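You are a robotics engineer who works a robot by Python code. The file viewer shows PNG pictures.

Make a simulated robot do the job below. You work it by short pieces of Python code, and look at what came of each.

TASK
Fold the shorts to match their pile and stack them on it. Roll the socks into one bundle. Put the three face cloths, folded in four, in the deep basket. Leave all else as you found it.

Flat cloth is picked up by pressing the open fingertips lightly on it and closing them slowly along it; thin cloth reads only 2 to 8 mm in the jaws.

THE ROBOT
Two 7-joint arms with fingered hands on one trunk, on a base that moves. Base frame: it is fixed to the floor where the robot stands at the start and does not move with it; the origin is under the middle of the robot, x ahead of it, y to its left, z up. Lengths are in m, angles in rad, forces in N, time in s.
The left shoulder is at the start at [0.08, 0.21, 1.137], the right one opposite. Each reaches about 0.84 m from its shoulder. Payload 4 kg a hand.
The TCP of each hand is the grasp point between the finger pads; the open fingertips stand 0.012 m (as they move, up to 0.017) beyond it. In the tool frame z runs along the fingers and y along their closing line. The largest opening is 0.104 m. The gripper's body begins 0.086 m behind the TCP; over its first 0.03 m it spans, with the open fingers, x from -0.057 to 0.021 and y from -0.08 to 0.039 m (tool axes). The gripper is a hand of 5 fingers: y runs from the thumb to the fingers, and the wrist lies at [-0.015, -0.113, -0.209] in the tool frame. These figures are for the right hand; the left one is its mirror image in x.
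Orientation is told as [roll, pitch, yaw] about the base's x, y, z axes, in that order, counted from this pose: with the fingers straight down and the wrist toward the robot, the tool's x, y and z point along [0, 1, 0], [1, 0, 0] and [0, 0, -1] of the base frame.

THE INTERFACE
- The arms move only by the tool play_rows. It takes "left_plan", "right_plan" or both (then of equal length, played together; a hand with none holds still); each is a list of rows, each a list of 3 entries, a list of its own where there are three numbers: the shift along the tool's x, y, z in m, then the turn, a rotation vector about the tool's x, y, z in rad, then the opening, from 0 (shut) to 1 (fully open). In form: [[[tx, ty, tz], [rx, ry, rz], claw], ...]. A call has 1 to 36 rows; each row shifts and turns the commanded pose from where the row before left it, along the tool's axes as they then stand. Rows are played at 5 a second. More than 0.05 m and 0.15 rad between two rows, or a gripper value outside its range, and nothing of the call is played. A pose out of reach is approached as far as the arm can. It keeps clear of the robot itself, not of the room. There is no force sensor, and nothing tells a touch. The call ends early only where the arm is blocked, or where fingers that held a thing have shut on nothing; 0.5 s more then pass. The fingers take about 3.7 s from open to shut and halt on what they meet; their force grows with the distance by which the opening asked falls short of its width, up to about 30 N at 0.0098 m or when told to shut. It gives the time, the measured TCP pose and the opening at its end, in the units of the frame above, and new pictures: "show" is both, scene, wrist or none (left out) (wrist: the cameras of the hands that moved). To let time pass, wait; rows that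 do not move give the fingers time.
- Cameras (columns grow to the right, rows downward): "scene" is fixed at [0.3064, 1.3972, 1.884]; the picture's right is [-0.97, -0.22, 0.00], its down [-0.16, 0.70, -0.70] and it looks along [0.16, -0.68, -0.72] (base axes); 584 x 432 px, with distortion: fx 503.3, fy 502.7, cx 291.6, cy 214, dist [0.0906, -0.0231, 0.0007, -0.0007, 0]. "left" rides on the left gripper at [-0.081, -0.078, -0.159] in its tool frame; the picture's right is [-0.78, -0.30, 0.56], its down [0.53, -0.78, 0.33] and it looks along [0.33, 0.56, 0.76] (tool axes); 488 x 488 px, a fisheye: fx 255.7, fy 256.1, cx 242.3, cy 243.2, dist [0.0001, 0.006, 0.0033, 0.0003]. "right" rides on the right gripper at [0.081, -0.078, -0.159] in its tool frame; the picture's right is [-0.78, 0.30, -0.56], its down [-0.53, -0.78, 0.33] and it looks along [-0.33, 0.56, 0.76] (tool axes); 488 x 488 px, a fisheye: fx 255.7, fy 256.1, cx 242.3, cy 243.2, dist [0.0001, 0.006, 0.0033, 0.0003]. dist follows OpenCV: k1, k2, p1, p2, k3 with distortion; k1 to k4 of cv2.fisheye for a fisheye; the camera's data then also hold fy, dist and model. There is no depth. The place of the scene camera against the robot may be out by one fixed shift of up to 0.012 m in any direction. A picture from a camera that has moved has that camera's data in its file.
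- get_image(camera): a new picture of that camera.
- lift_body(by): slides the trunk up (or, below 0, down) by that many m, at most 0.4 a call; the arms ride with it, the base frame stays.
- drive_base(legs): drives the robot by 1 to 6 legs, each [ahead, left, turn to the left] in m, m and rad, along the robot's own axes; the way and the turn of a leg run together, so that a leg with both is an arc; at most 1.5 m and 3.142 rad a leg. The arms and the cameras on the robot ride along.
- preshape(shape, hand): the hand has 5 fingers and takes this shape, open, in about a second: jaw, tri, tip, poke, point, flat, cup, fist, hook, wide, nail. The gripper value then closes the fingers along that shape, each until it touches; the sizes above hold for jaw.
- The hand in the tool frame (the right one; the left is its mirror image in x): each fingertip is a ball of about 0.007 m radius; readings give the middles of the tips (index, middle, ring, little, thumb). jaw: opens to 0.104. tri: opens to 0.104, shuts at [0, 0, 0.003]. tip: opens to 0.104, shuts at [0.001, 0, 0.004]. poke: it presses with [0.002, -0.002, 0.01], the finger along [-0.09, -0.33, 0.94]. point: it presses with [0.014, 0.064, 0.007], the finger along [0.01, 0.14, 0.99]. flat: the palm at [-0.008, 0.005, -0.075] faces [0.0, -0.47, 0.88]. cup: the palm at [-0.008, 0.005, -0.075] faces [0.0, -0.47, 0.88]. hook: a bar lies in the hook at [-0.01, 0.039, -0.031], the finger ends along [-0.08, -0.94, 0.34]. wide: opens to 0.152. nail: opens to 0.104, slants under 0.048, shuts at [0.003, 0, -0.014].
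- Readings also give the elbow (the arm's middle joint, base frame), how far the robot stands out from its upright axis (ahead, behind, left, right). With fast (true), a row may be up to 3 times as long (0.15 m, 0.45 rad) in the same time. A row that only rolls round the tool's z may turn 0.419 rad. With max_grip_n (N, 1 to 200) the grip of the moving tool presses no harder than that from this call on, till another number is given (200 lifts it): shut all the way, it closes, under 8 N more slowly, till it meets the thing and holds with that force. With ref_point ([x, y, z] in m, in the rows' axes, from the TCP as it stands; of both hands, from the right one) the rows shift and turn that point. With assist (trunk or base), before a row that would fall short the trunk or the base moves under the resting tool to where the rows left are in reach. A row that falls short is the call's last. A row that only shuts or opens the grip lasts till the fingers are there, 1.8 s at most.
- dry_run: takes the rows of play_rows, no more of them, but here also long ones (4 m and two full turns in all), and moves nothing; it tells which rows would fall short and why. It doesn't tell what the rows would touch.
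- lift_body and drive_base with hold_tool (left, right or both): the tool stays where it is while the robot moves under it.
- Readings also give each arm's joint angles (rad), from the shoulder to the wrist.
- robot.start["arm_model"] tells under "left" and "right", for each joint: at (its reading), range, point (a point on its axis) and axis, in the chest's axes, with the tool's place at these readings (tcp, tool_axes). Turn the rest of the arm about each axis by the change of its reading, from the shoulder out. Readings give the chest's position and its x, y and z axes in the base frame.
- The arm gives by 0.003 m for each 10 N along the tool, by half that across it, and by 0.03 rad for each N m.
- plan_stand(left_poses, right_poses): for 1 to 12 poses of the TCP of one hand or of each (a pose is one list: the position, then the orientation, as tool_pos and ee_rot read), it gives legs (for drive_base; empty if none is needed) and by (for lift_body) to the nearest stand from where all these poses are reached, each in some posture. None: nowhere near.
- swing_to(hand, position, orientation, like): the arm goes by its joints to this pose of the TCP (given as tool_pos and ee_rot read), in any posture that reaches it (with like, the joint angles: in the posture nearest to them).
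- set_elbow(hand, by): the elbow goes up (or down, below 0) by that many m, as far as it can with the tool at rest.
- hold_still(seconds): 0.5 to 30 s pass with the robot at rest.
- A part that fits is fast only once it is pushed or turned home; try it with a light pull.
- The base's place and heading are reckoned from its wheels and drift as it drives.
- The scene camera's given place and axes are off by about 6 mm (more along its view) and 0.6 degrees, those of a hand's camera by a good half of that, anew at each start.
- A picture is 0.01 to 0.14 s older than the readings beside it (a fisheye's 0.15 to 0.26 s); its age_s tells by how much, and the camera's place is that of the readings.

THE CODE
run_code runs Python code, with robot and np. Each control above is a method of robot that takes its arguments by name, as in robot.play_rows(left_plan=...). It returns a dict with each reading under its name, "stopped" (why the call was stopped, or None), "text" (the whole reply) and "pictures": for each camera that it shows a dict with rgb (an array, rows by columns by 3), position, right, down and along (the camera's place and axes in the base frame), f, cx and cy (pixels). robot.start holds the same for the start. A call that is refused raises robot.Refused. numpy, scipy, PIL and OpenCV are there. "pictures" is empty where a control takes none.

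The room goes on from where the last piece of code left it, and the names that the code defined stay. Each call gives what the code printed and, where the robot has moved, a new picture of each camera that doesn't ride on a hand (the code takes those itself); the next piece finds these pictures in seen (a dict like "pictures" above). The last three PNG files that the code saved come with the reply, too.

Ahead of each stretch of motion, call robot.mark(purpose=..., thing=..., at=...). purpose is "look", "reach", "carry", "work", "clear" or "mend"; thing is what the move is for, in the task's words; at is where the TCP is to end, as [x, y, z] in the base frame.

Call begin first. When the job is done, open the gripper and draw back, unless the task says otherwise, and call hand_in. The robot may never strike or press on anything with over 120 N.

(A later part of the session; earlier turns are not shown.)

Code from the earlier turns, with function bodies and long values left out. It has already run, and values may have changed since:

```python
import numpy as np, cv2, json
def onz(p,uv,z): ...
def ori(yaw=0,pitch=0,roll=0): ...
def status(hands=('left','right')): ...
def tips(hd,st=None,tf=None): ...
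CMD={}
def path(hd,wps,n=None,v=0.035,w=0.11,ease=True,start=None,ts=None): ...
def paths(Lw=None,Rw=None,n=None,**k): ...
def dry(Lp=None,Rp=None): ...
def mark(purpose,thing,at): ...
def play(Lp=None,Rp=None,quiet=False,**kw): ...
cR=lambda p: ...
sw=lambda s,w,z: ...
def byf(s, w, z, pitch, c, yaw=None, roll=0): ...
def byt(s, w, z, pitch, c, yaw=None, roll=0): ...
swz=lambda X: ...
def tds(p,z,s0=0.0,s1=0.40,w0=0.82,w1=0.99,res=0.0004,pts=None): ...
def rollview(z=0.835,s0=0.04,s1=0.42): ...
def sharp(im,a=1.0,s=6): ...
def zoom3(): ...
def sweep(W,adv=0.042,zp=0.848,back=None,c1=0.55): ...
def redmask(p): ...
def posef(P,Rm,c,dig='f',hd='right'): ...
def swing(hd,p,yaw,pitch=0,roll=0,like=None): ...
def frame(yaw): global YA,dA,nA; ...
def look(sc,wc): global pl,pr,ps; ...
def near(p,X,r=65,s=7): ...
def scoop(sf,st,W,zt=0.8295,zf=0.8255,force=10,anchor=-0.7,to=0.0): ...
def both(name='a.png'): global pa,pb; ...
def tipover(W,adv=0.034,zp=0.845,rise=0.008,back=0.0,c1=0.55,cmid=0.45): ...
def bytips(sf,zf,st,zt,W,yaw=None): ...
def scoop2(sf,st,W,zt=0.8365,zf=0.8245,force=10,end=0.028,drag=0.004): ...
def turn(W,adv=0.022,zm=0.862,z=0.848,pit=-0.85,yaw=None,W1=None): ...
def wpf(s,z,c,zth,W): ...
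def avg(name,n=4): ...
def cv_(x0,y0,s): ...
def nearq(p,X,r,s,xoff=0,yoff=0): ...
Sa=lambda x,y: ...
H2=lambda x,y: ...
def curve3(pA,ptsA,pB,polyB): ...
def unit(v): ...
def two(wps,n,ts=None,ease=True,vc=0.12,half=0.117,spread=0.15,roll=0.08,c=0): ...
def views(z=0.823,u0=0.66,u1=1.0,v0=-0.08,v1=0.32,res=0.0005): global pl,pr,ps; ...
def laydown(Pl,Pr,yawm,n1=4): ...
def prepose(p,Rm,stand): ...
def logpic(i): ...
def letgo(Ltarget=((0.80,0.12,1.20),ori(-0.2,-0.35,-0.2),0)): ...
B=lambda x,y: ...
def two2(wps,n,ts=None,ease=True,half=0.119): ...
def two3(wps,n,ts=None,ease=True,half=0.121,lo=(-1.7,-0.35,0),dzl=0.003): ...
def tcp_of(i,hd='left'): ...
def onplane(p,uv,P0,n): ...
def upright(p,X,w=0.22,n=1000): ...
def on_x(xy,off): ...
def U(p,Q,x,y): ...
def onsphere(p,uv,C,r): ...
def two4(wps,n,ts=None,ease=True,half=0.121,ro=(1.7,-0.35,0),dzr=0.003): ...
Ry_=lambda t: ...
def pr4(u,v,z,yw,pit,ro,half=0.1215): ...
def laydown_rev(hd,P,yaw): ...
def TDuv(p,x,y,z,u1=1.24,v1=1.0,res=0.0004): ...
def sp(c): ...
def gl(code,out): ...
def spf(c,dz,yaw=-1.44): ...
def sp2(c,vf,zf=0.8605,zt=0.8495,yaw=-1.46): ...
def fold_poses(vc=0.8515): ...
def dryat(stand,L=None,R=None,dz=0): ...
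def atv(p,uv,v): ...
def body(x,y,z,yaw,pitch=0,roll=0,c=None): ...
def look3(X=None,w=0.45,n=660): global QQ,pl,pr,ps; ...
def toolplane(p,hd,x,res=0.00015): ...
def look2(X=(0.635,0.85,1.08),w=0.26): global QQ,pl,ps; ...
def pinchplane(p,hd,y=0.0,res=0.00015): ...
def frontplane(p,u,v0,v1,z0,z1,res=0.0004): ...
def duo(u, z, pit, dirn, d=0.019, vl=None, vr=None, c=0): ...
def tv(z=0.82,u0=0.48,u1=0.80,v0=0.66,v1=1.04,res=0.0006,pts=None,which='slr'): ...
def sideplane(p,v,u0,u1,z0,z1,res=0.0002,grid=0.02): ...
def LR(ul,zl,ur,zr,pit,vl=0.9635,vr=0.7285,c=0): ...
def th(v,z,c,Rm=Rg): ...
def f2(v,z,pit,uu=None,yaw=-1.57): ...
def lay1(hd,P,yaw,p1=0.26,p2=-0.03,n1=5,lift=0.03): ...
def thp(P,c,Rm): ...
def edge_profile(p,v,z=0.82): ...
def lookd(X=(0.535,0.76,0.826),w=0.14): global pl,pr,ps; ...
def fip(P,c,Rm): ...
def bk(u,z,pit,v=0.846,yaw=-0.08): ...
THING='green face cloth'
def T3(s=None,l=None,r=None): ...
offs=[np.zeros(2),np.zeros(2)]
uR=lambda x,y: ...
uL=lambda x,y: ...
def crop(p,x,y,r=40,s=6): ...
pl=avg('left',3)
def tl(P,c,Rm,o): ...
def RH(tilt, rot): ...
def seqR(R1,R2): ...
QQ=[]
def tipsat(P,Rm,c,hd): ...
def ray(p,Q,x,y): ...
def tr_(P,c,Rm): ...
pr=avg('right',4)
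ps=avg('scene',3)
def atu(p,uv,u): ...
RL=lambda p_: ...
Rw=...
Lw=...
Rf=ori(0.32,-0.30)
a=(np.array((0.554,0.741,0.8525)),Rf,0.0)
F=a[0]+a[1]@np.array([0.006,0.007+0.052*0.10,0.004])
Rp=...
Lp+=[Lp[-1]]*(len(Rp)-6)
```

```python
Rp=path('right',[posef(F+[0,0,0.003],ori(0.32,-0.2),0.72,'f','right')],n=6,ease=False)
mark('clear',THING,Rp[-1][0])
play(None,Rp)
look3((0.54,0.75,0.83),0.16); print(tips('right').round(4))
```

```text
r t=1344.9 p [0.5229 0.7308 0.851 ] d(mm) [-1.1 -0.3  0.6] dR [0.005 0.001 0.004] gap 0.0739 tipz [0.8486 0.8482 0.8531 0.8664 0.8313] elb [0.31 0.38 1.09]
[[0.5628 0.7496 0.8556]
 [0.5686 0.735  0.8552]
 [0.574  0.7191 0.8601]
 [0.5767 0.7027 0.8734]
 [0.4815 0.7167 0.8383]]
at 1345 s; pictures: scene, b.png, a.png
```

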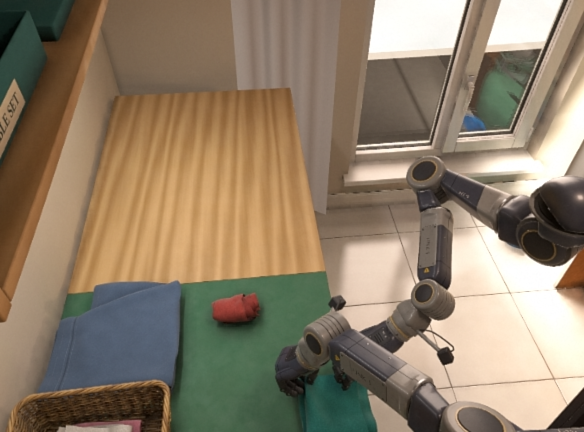

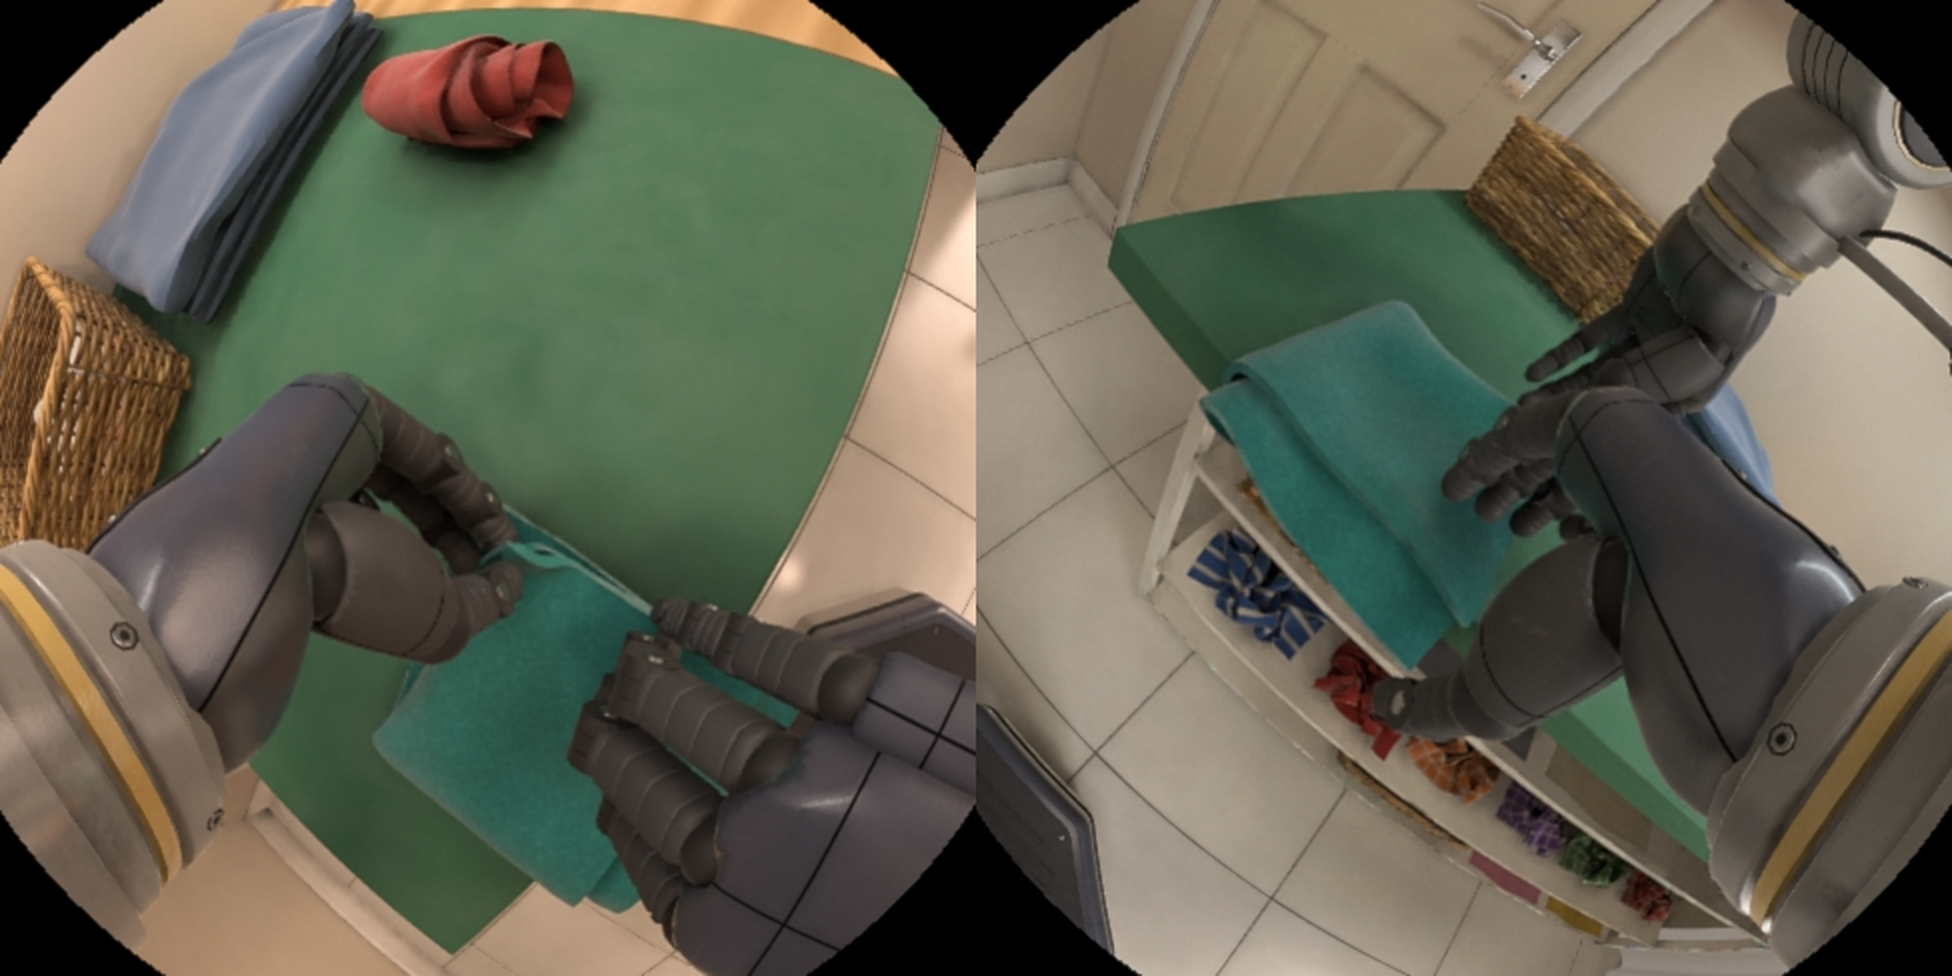

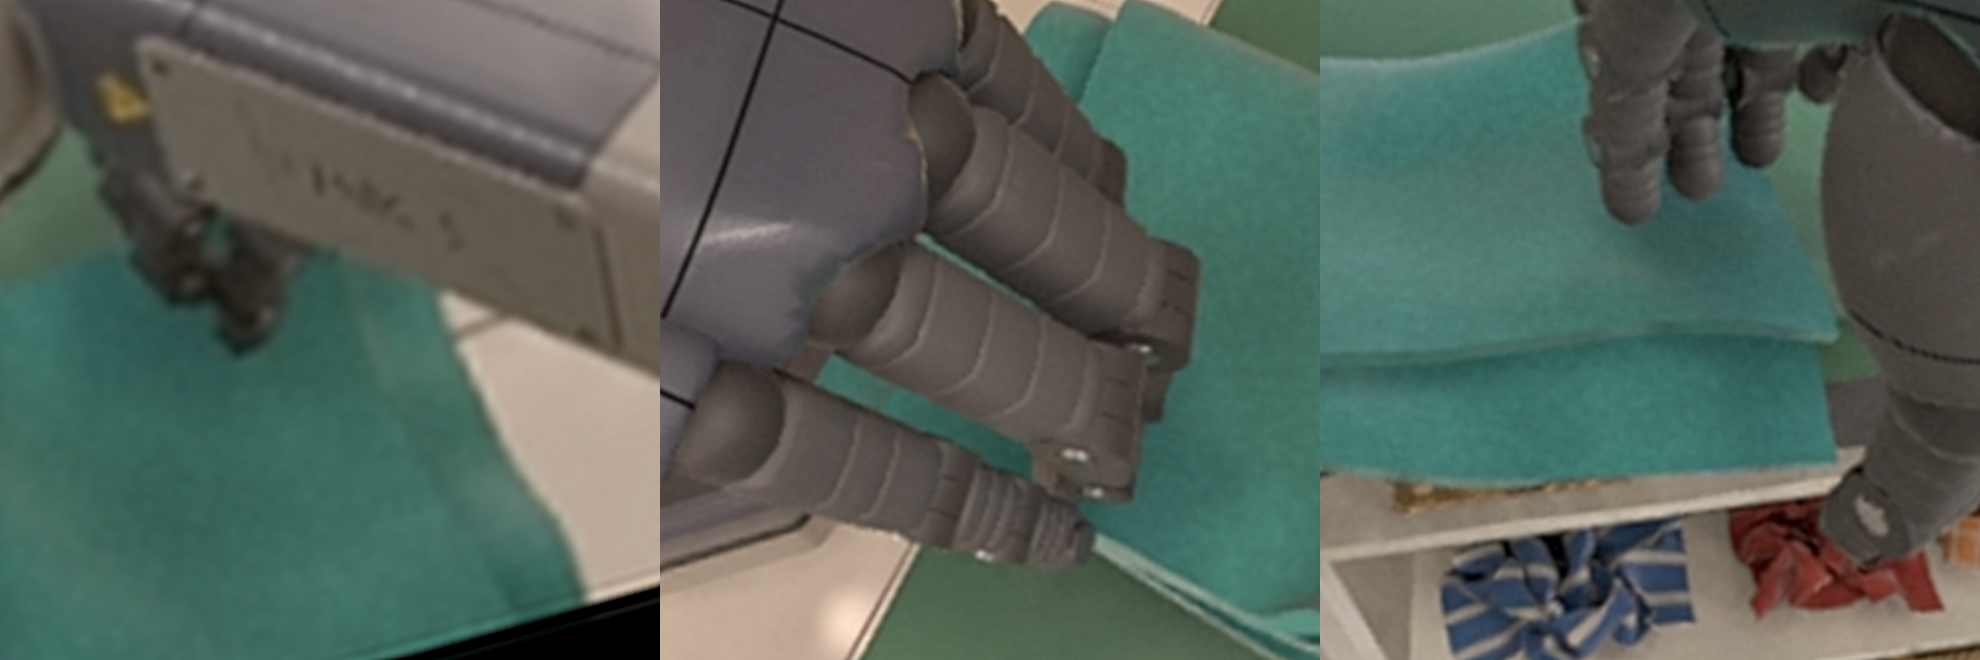

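```python
p0,R_=CMD['right']
Rw=[(p0+[0,0,0.022],R_,0.72),((0.495,0.70,0.895),ori(0.3,-0.15,0.15),0.6),((0.485,0.60,0.915),ori(0.2,0.1,0.65),0.35)]
Rp=path('right',Rw,n=16,ts=[0.22,0.48,1.0])
if dry(None,Rp):
    mark('clear',THING,Rp[-1][0])
    play(None,Rp)
    look3((0.58,0.77,0.835),0.24); status()
```

```text
DRY: every row is in reach
r t=1348.9 p [0.4847 0.5998 0.916 ] d(mm) [-0.3 -0.2  1. ] dR [0.003 0.002 0.007] gap 0.036 tipz [0.9072 0.8963 0.8893 0.8897 0.9093] elb [0.15 0.33 1.16]
t 1348.9 stopped None base [0.0864 0.8415 0.0116 1.1772]
  left [0.6409 0.7299 0.8563] rpy [-0.002  0.332 -0.499] gap 0.0079 elbow [0.46 1.   1.19] q [-0.23  1.59 -2.05  0.78  1.78 -0.97  0.52]
  right [0.4847 0.5998 0.916 ] rpy [0.653 0.101 0.208] gap 0.036 elbow [0.15 0.33 1.16] q [ 1.59  1.48 -1.86  1.87  2.06 -0.74  0.  ]
at 1349 s; pictures: scene, b.png, a.png
```

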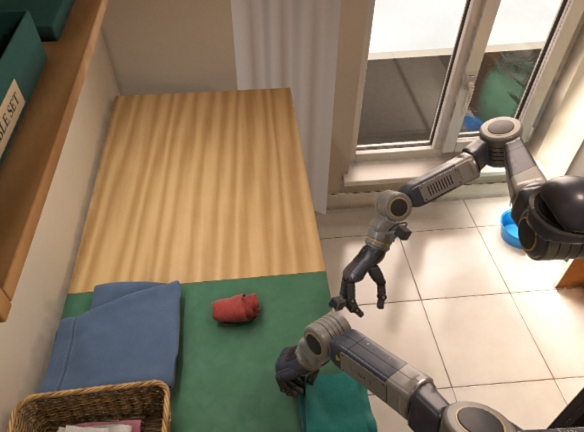

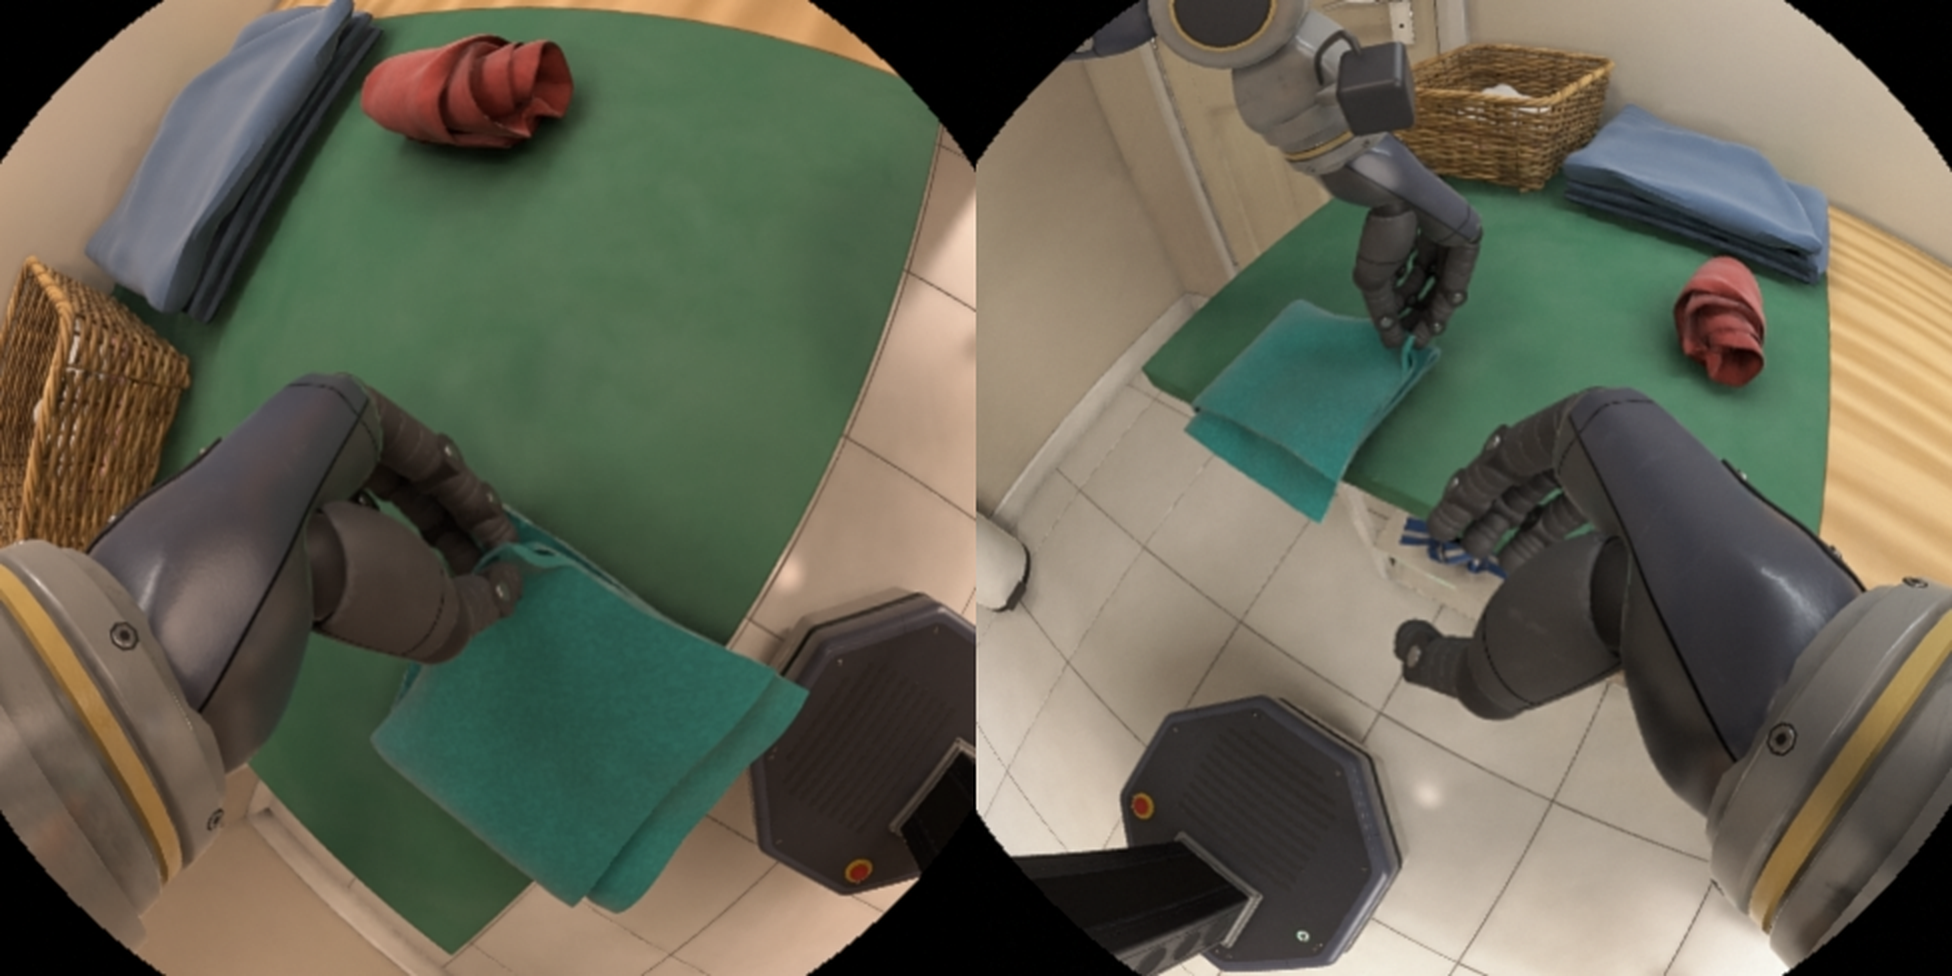

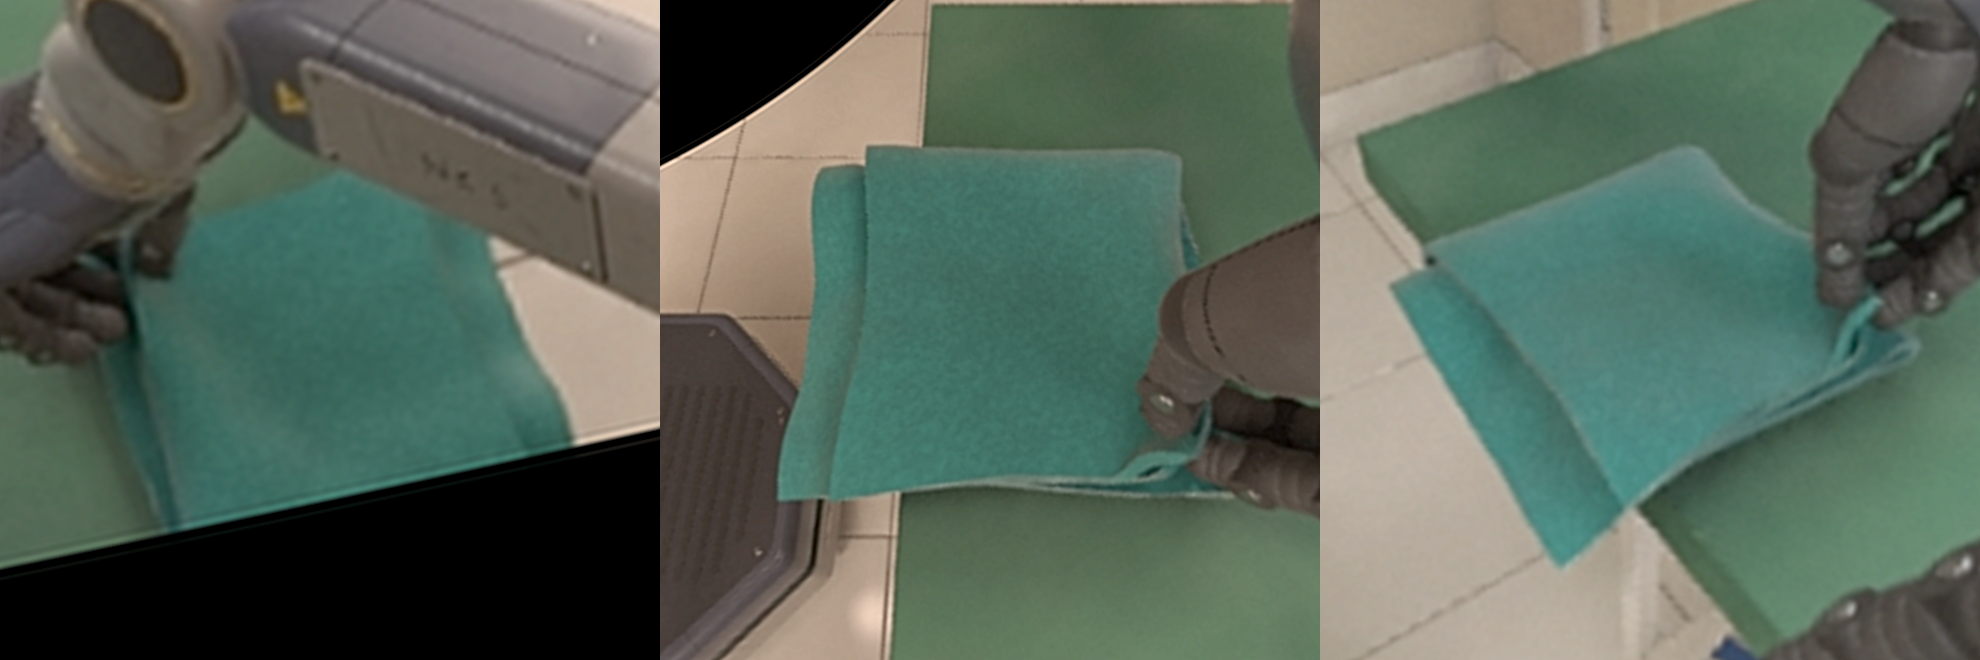

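```python
T=tips('left')[4].copy(); print(T)
T[2]=0.856; T[0]+=0.002
W=[posef(T,ori(-0.5,0.2),0.0,'t','left'),posef(T,ori(-0.5,0.13),0.2,'t','left'),posef(T,ori(-0.5,0.08),0.42,'t','left')]
S=path('left',W,n=13,ease=False,ts=[0.22,0.6,1.0]); S+=[S[-1]]
e=S[-1]; S+=path('left',[(e[0]+[0,0,0.035],e[1],0.44)],n=6,start=e)
for w_ in W: print(tipsat(*w_,'left')[[0,1,4]].round(3).tolist())
if dry(S,None):
    mark('clear',THING,S[-1][0])
    play(S,None)
    look3((0.58,0.77,0.835),0.24); status()
```

```text
[0.6349 0.7317 0.8573]
[[0.649, 0.718, 0.851], [0.658, 0.733, 0.851], [0.64, 0.73, 0.855]]
[[0.665, 0.709, 0.851], [0.673, 0.724, 0.85], [0.637, 0.732, 0.856]]
[[0.685, 0.698, 0.851], [0.693, 0.713, 0.85], [0.637, 0.732, 0.856]]
DRY: every row is in reach
l t=1353.3 p [0.6638 0.7169 0.8922] d(mm) [ 0.5 -0.4  0.6] dR [ 0.004 -0.    -0.001] gap 0.0452 tipz [0.8782 0.8785 0.8828 0.895  0.8844] elb [0.46 1.02 1.23]
t 1353.3 stopped None base [0.0864 0.8415 0.0116 1.1768]
  left [0.6638 0.7169 0.8922] rpy [ 0.004  0.082 -0.5  ] gap 0.0452 elbow [0.46 1.02 1.23] q [-0.17  1.71 -2.13  1.    1.6  -0.74  0.78]
  right [0.4851 0.5996 0.9153] rpy [0.655 0.101 0.208] gap 0.036 elbow [0.15 0.33 1.15] q [ 1.59  1.48 -1.86  1.87  2.06 -0.74  0.  ]
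at 1353 s; pictures: scene, b.png, a.png
```

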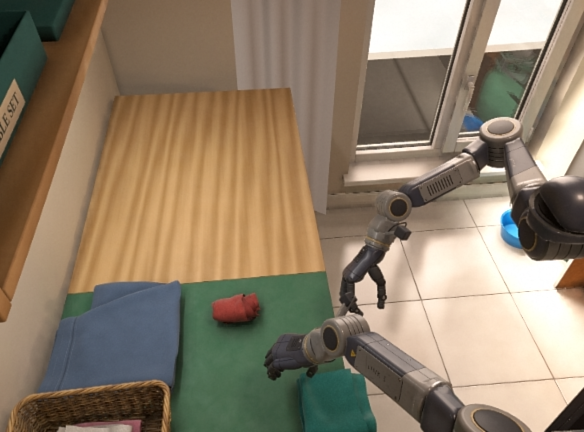

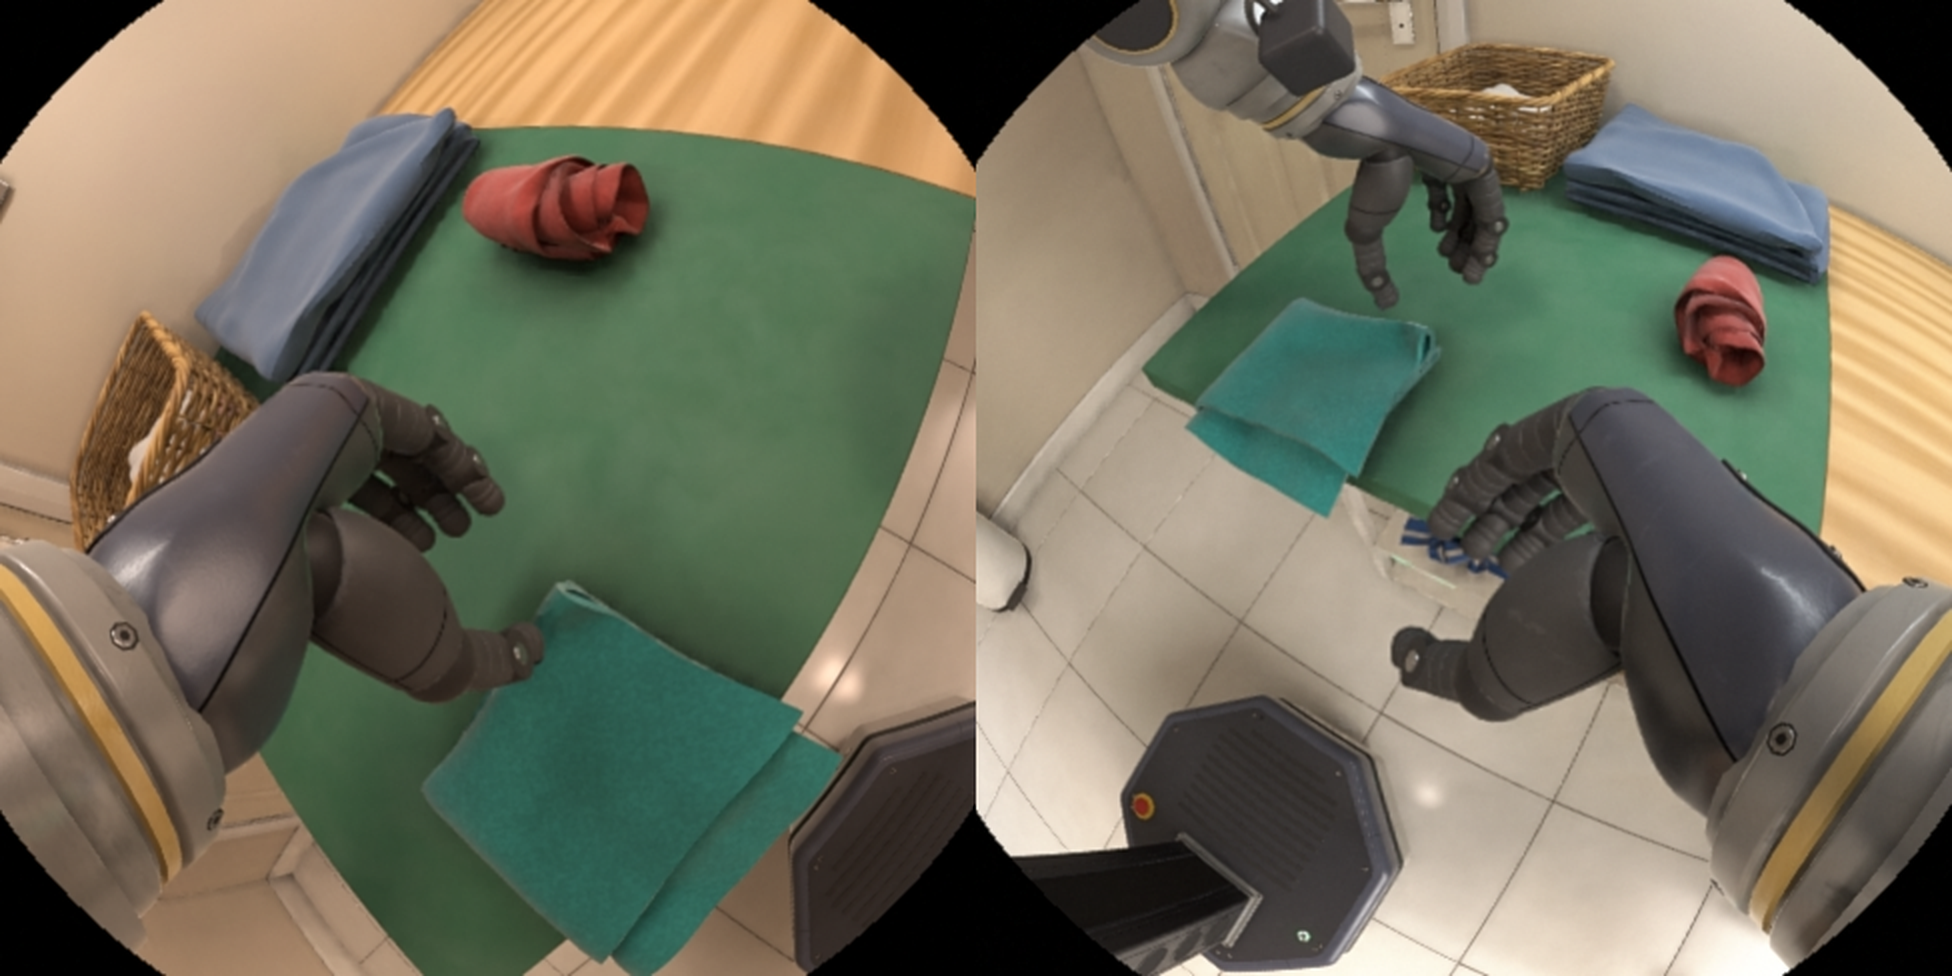

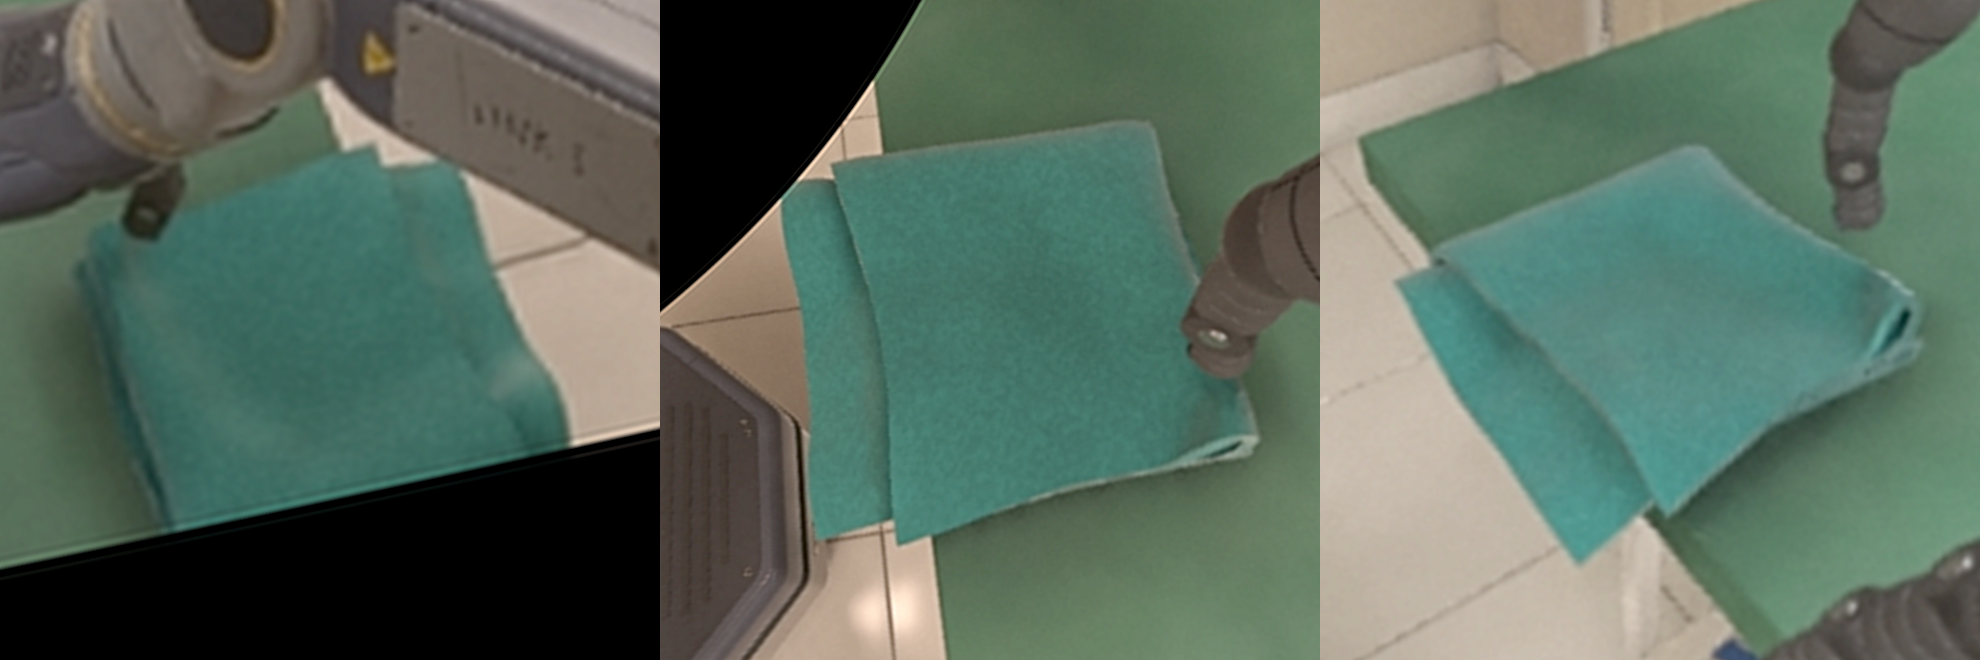

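```python
print('top ply near corner',T3(s=(374,146),l=(898,545),r=(1668,516)))
print('2nd ply near corner',T3(s=(457,168),l=(817,540),r=(1582,567)))
print('outer fold near',T3(l=(833,163),r=(1434,248)))
print('inner fold near',T3(l=(783,195),r=(1397,283)))
print('fold far',T3(l=(1150,124),r=(1697,148)))
print('top far corner',T3(s=(90,238),l=(1257,438),r=(1915,297)))
tv(0.835,0.46,0.72,0.66,0.92,0.0005)
```

```text
top ply near corner (array([0.5397, 0.7016, 0.8321]), [0.0006, 0.0007, 0.0007])
2nd ply near corner (array([0.5108, 0.7105, 0.8153]), [0.0025, 0.0023, 0.0028])
outer fold near (array([0.5303, 0.8428, 0.8467]), [0.0003, 0.0003])
inner fold near (array([0.5106, 0.8314, 0.8471]), [0.0002, 0.0002])
fold far (array([0.6594, 0.8503, 0.8373]), [0.0001, 0.0001])
top far corner (array([0.6541, 0.7149, 0.8547]), [0.0013, 0.0016, 0.0005])
at 1353 s; pictures: a.png
```

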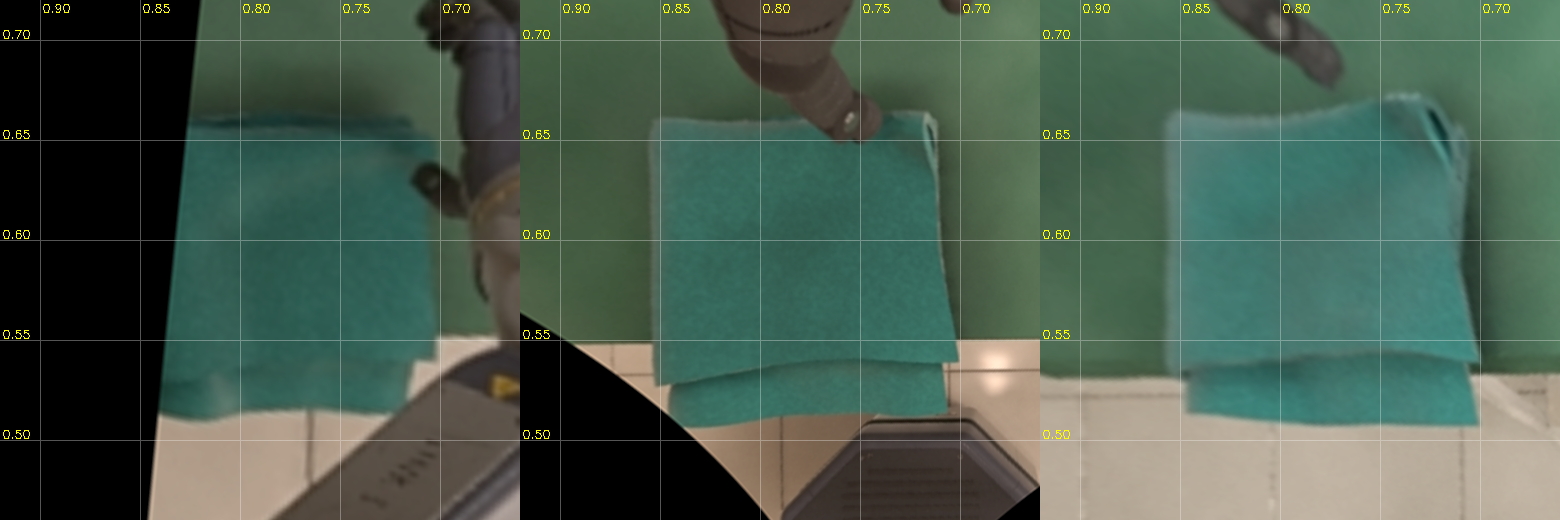

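```python
Rl=ori(-0.12,-0.95)
def tl_(P,c,Rm): return posef(np.array(P),Rm,c,'t','left')
W=[((0.585,0.75,0.91),ori(-0.35,-0.35),0.6),tl_((0.478,0.776,0.835),0.70,ori(-0.16,-0.85)),tl_((0.490,0.774,0.790),0.74,Rl),tl_((0.518,0.773,0.784),0.74,Rl),tl_((0.533,0.773,0.791),0.64,Rl)]
for w_ in W: print(tipsat(*w_,'left')[[0,1,2,4]].round(3).tolist())
S=path('left',W,n=26,ts=[0.26,0.56,0.73,0.88,1.0])
print('min thumb z over the cloth',min([tipsat(*q,'left')[4][2] for q in S[:14] if tipsat(*q,'left')[4][0]>0.495]))
if dry(S,None):
    mark('reach',THING,(0.547,0.772,0.84))
    play(S,None)
    look3((0.54,0.775,0.825),0.2); print(tips('left').round(4)); status()
```

```text
[[0.618, 0.732, 0.92], [0.624, 0.748, 0.919], [0.629, 0.763, 0.923], [0.551, 0.762, 0.894]]
[[0.534, 0.761, 0.901], [0.538, 0.778, 0.9], [0.538, 0.794, 0.904], [0.477, 0.776, 0.835]]
[[0.543, 0.762, 0.865], [0.545, 0.778, 0.864], [0.545, 0.795, 0.867], [0.489, 0.774, 0.79]]
[[0.571, 0.761, 0.859], [0.573, 0.777, 0.858], [0.573, 0.794, 0.861], [0.517, 0.773, 0.784]]
[[0.58, 0.761, 0.857], [0.582, 0.778, 0.857], [0.582, 0.795, 0.86], [0.532, 0.773, 0.791]]
min thumb z over the cloth 0.8725360163201379
DRY: every row is in reach
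l t=1358.8 p [0.5543 0.7702 0.8275] d(mm) [-0.1 -0.2  1.2] dR [-0.001  0.001  0.005] gap 0.068 tipz [0.8509 0.8515 0.8535 0.8603 0.7856] elb [0.41 1.06 1.  ]
[[0.5799 0.7624 0.8579]
 [0.5826 0.7778 0.8585]
 [0.5815 0.7954 0.8605]
 [0.5736 0.8106 0.8673]
 [0.5332 0.773  0.7926]]
t 1358.8 stopped None base [0.0864 0.8415 0.0116 1.1772]
  left [0.5543 0.7702 0.8275] rpy [-0.002 -0.949 -0.113] gap 0.068 elbow [0.41 1.06 1.  ] q [-0.04  0.92 -2.15  1.42 -0.62 -1.73  2.12]
  right [0.485  0.5997 0.9156] rpy [0.653 0.101 0.208] gap 0.036 elbow [0.15 0.33 1.16] q [ 1.59  1.48 -1.86  1.87  2.06 -0.74  0.  ]
at 1359 s; pictures: scene, b.png, a.png
```

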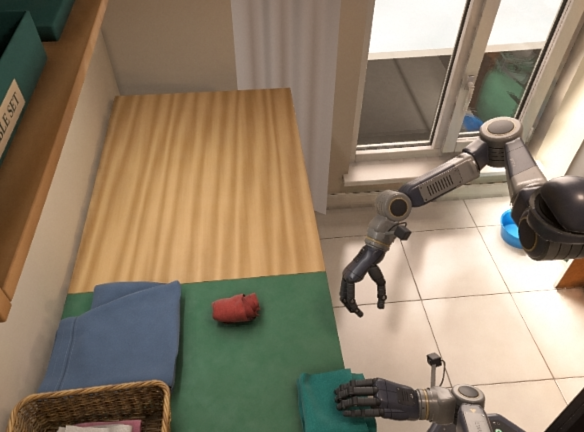

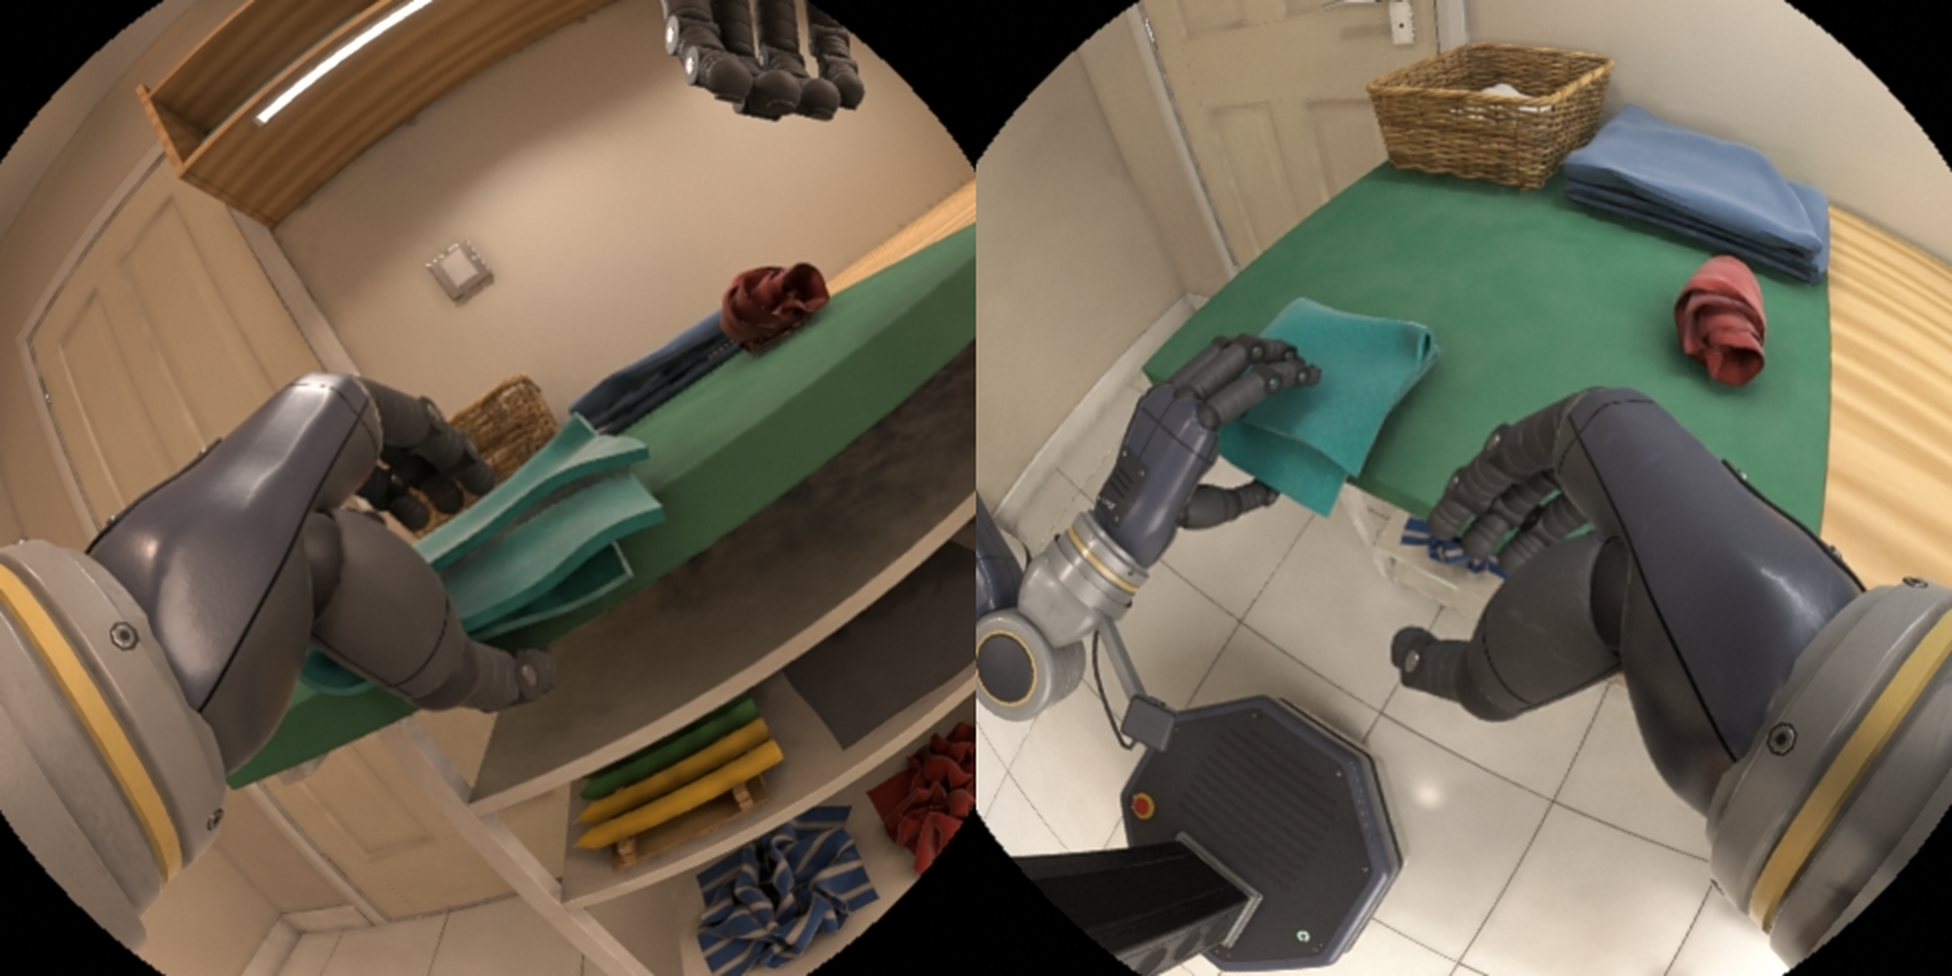

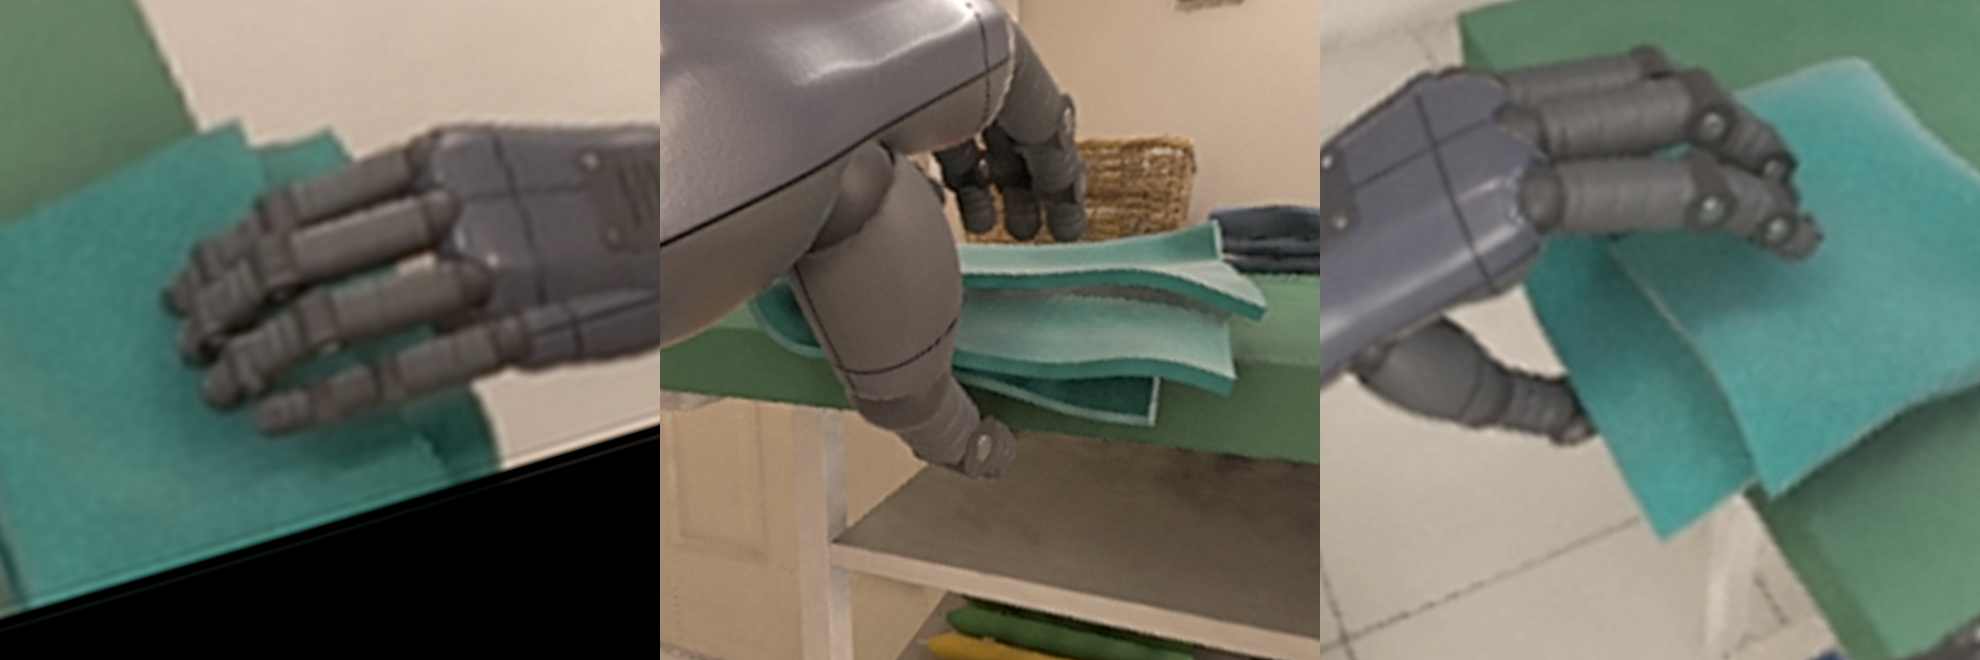

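```python
W=[tl_((0.5365,0.772,0.804),0.40,Rl),tl_((0.5375,0.772,0.814),0.27,Rl),tl_((0.5380,0.772,0.8245),0.16,Rl)]
W.append((W[-1][0],Rl,0.0))
for w_ in W: print(tipsat(*w_,'left')[[0,1,4]].round(3).tolist())
S=path('left',W,n=16,ts=[0.33,0.55,0.77,1.0],ease=False); S+=[S[-1]]*2
if dry(S,None):
    play(S,None,max_grip_n=10)
    look3((0.54,0.775,0.83),0.18); print(tips('left').round(4)); status()
```

```text
[[0.569, 0.762, 0.85], [0.571, 0.779, 0.849], [0.536, 0.772, 0.804]]
[[0.562, 0.763, 0.849], [0.565, 0.78, 0.848], [0.537, 0.772, 0.814]]
[[0.556, 0.764, 0.85], [0.558, 0.781, 0.85], [0.538, 0.772, 0.825]]
[[0.552, 0.764, 0.843], [0.554, 0.781, 0.843], [0.543, 0.771, 0.831]]
DRY: every row is in reach
l t=1363.9 p [0.5447 0.7709 0.8403] d(mm) [-0.3 -0.3  0.8] dR [-0.002  0.001  0.003] gap 0.0139 tipz [0.8419 0.8436 0.8411 0.8493 0.8259] elb [0.4  1.07 1.  ]
[[0.5555 0.7632 0.8489]
 [0.5576 0.7807 0.8506]
 [0.5536 0.7979 0.8481]
 [0.5463 0.8138 0.8563]
 [0.5413 0.77   0.8329]]
t 1363.9 stopped None base [0.0864 0.8415 0.0116 1.1771]
  left [0.5447 0.7709 0.8403] rpy [-0.004 -0.949 -0.113] gap 0.0139 elbow [0.4  1.07 1.  ] q [ 0.    0.88 -2.12  1.48 -0.68 -1.74  2.05]
  right [0.4851 0.5996 0.9153] rpy [0.653 0.101 0.208] gap 0.036 elbow [0.15 0.33 1.16] q [ 1.59  1.48 -1.86  1.87  2.06 -0.74  0.  ]
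at 1364 s; pictures: scene, b.png, a.png
```

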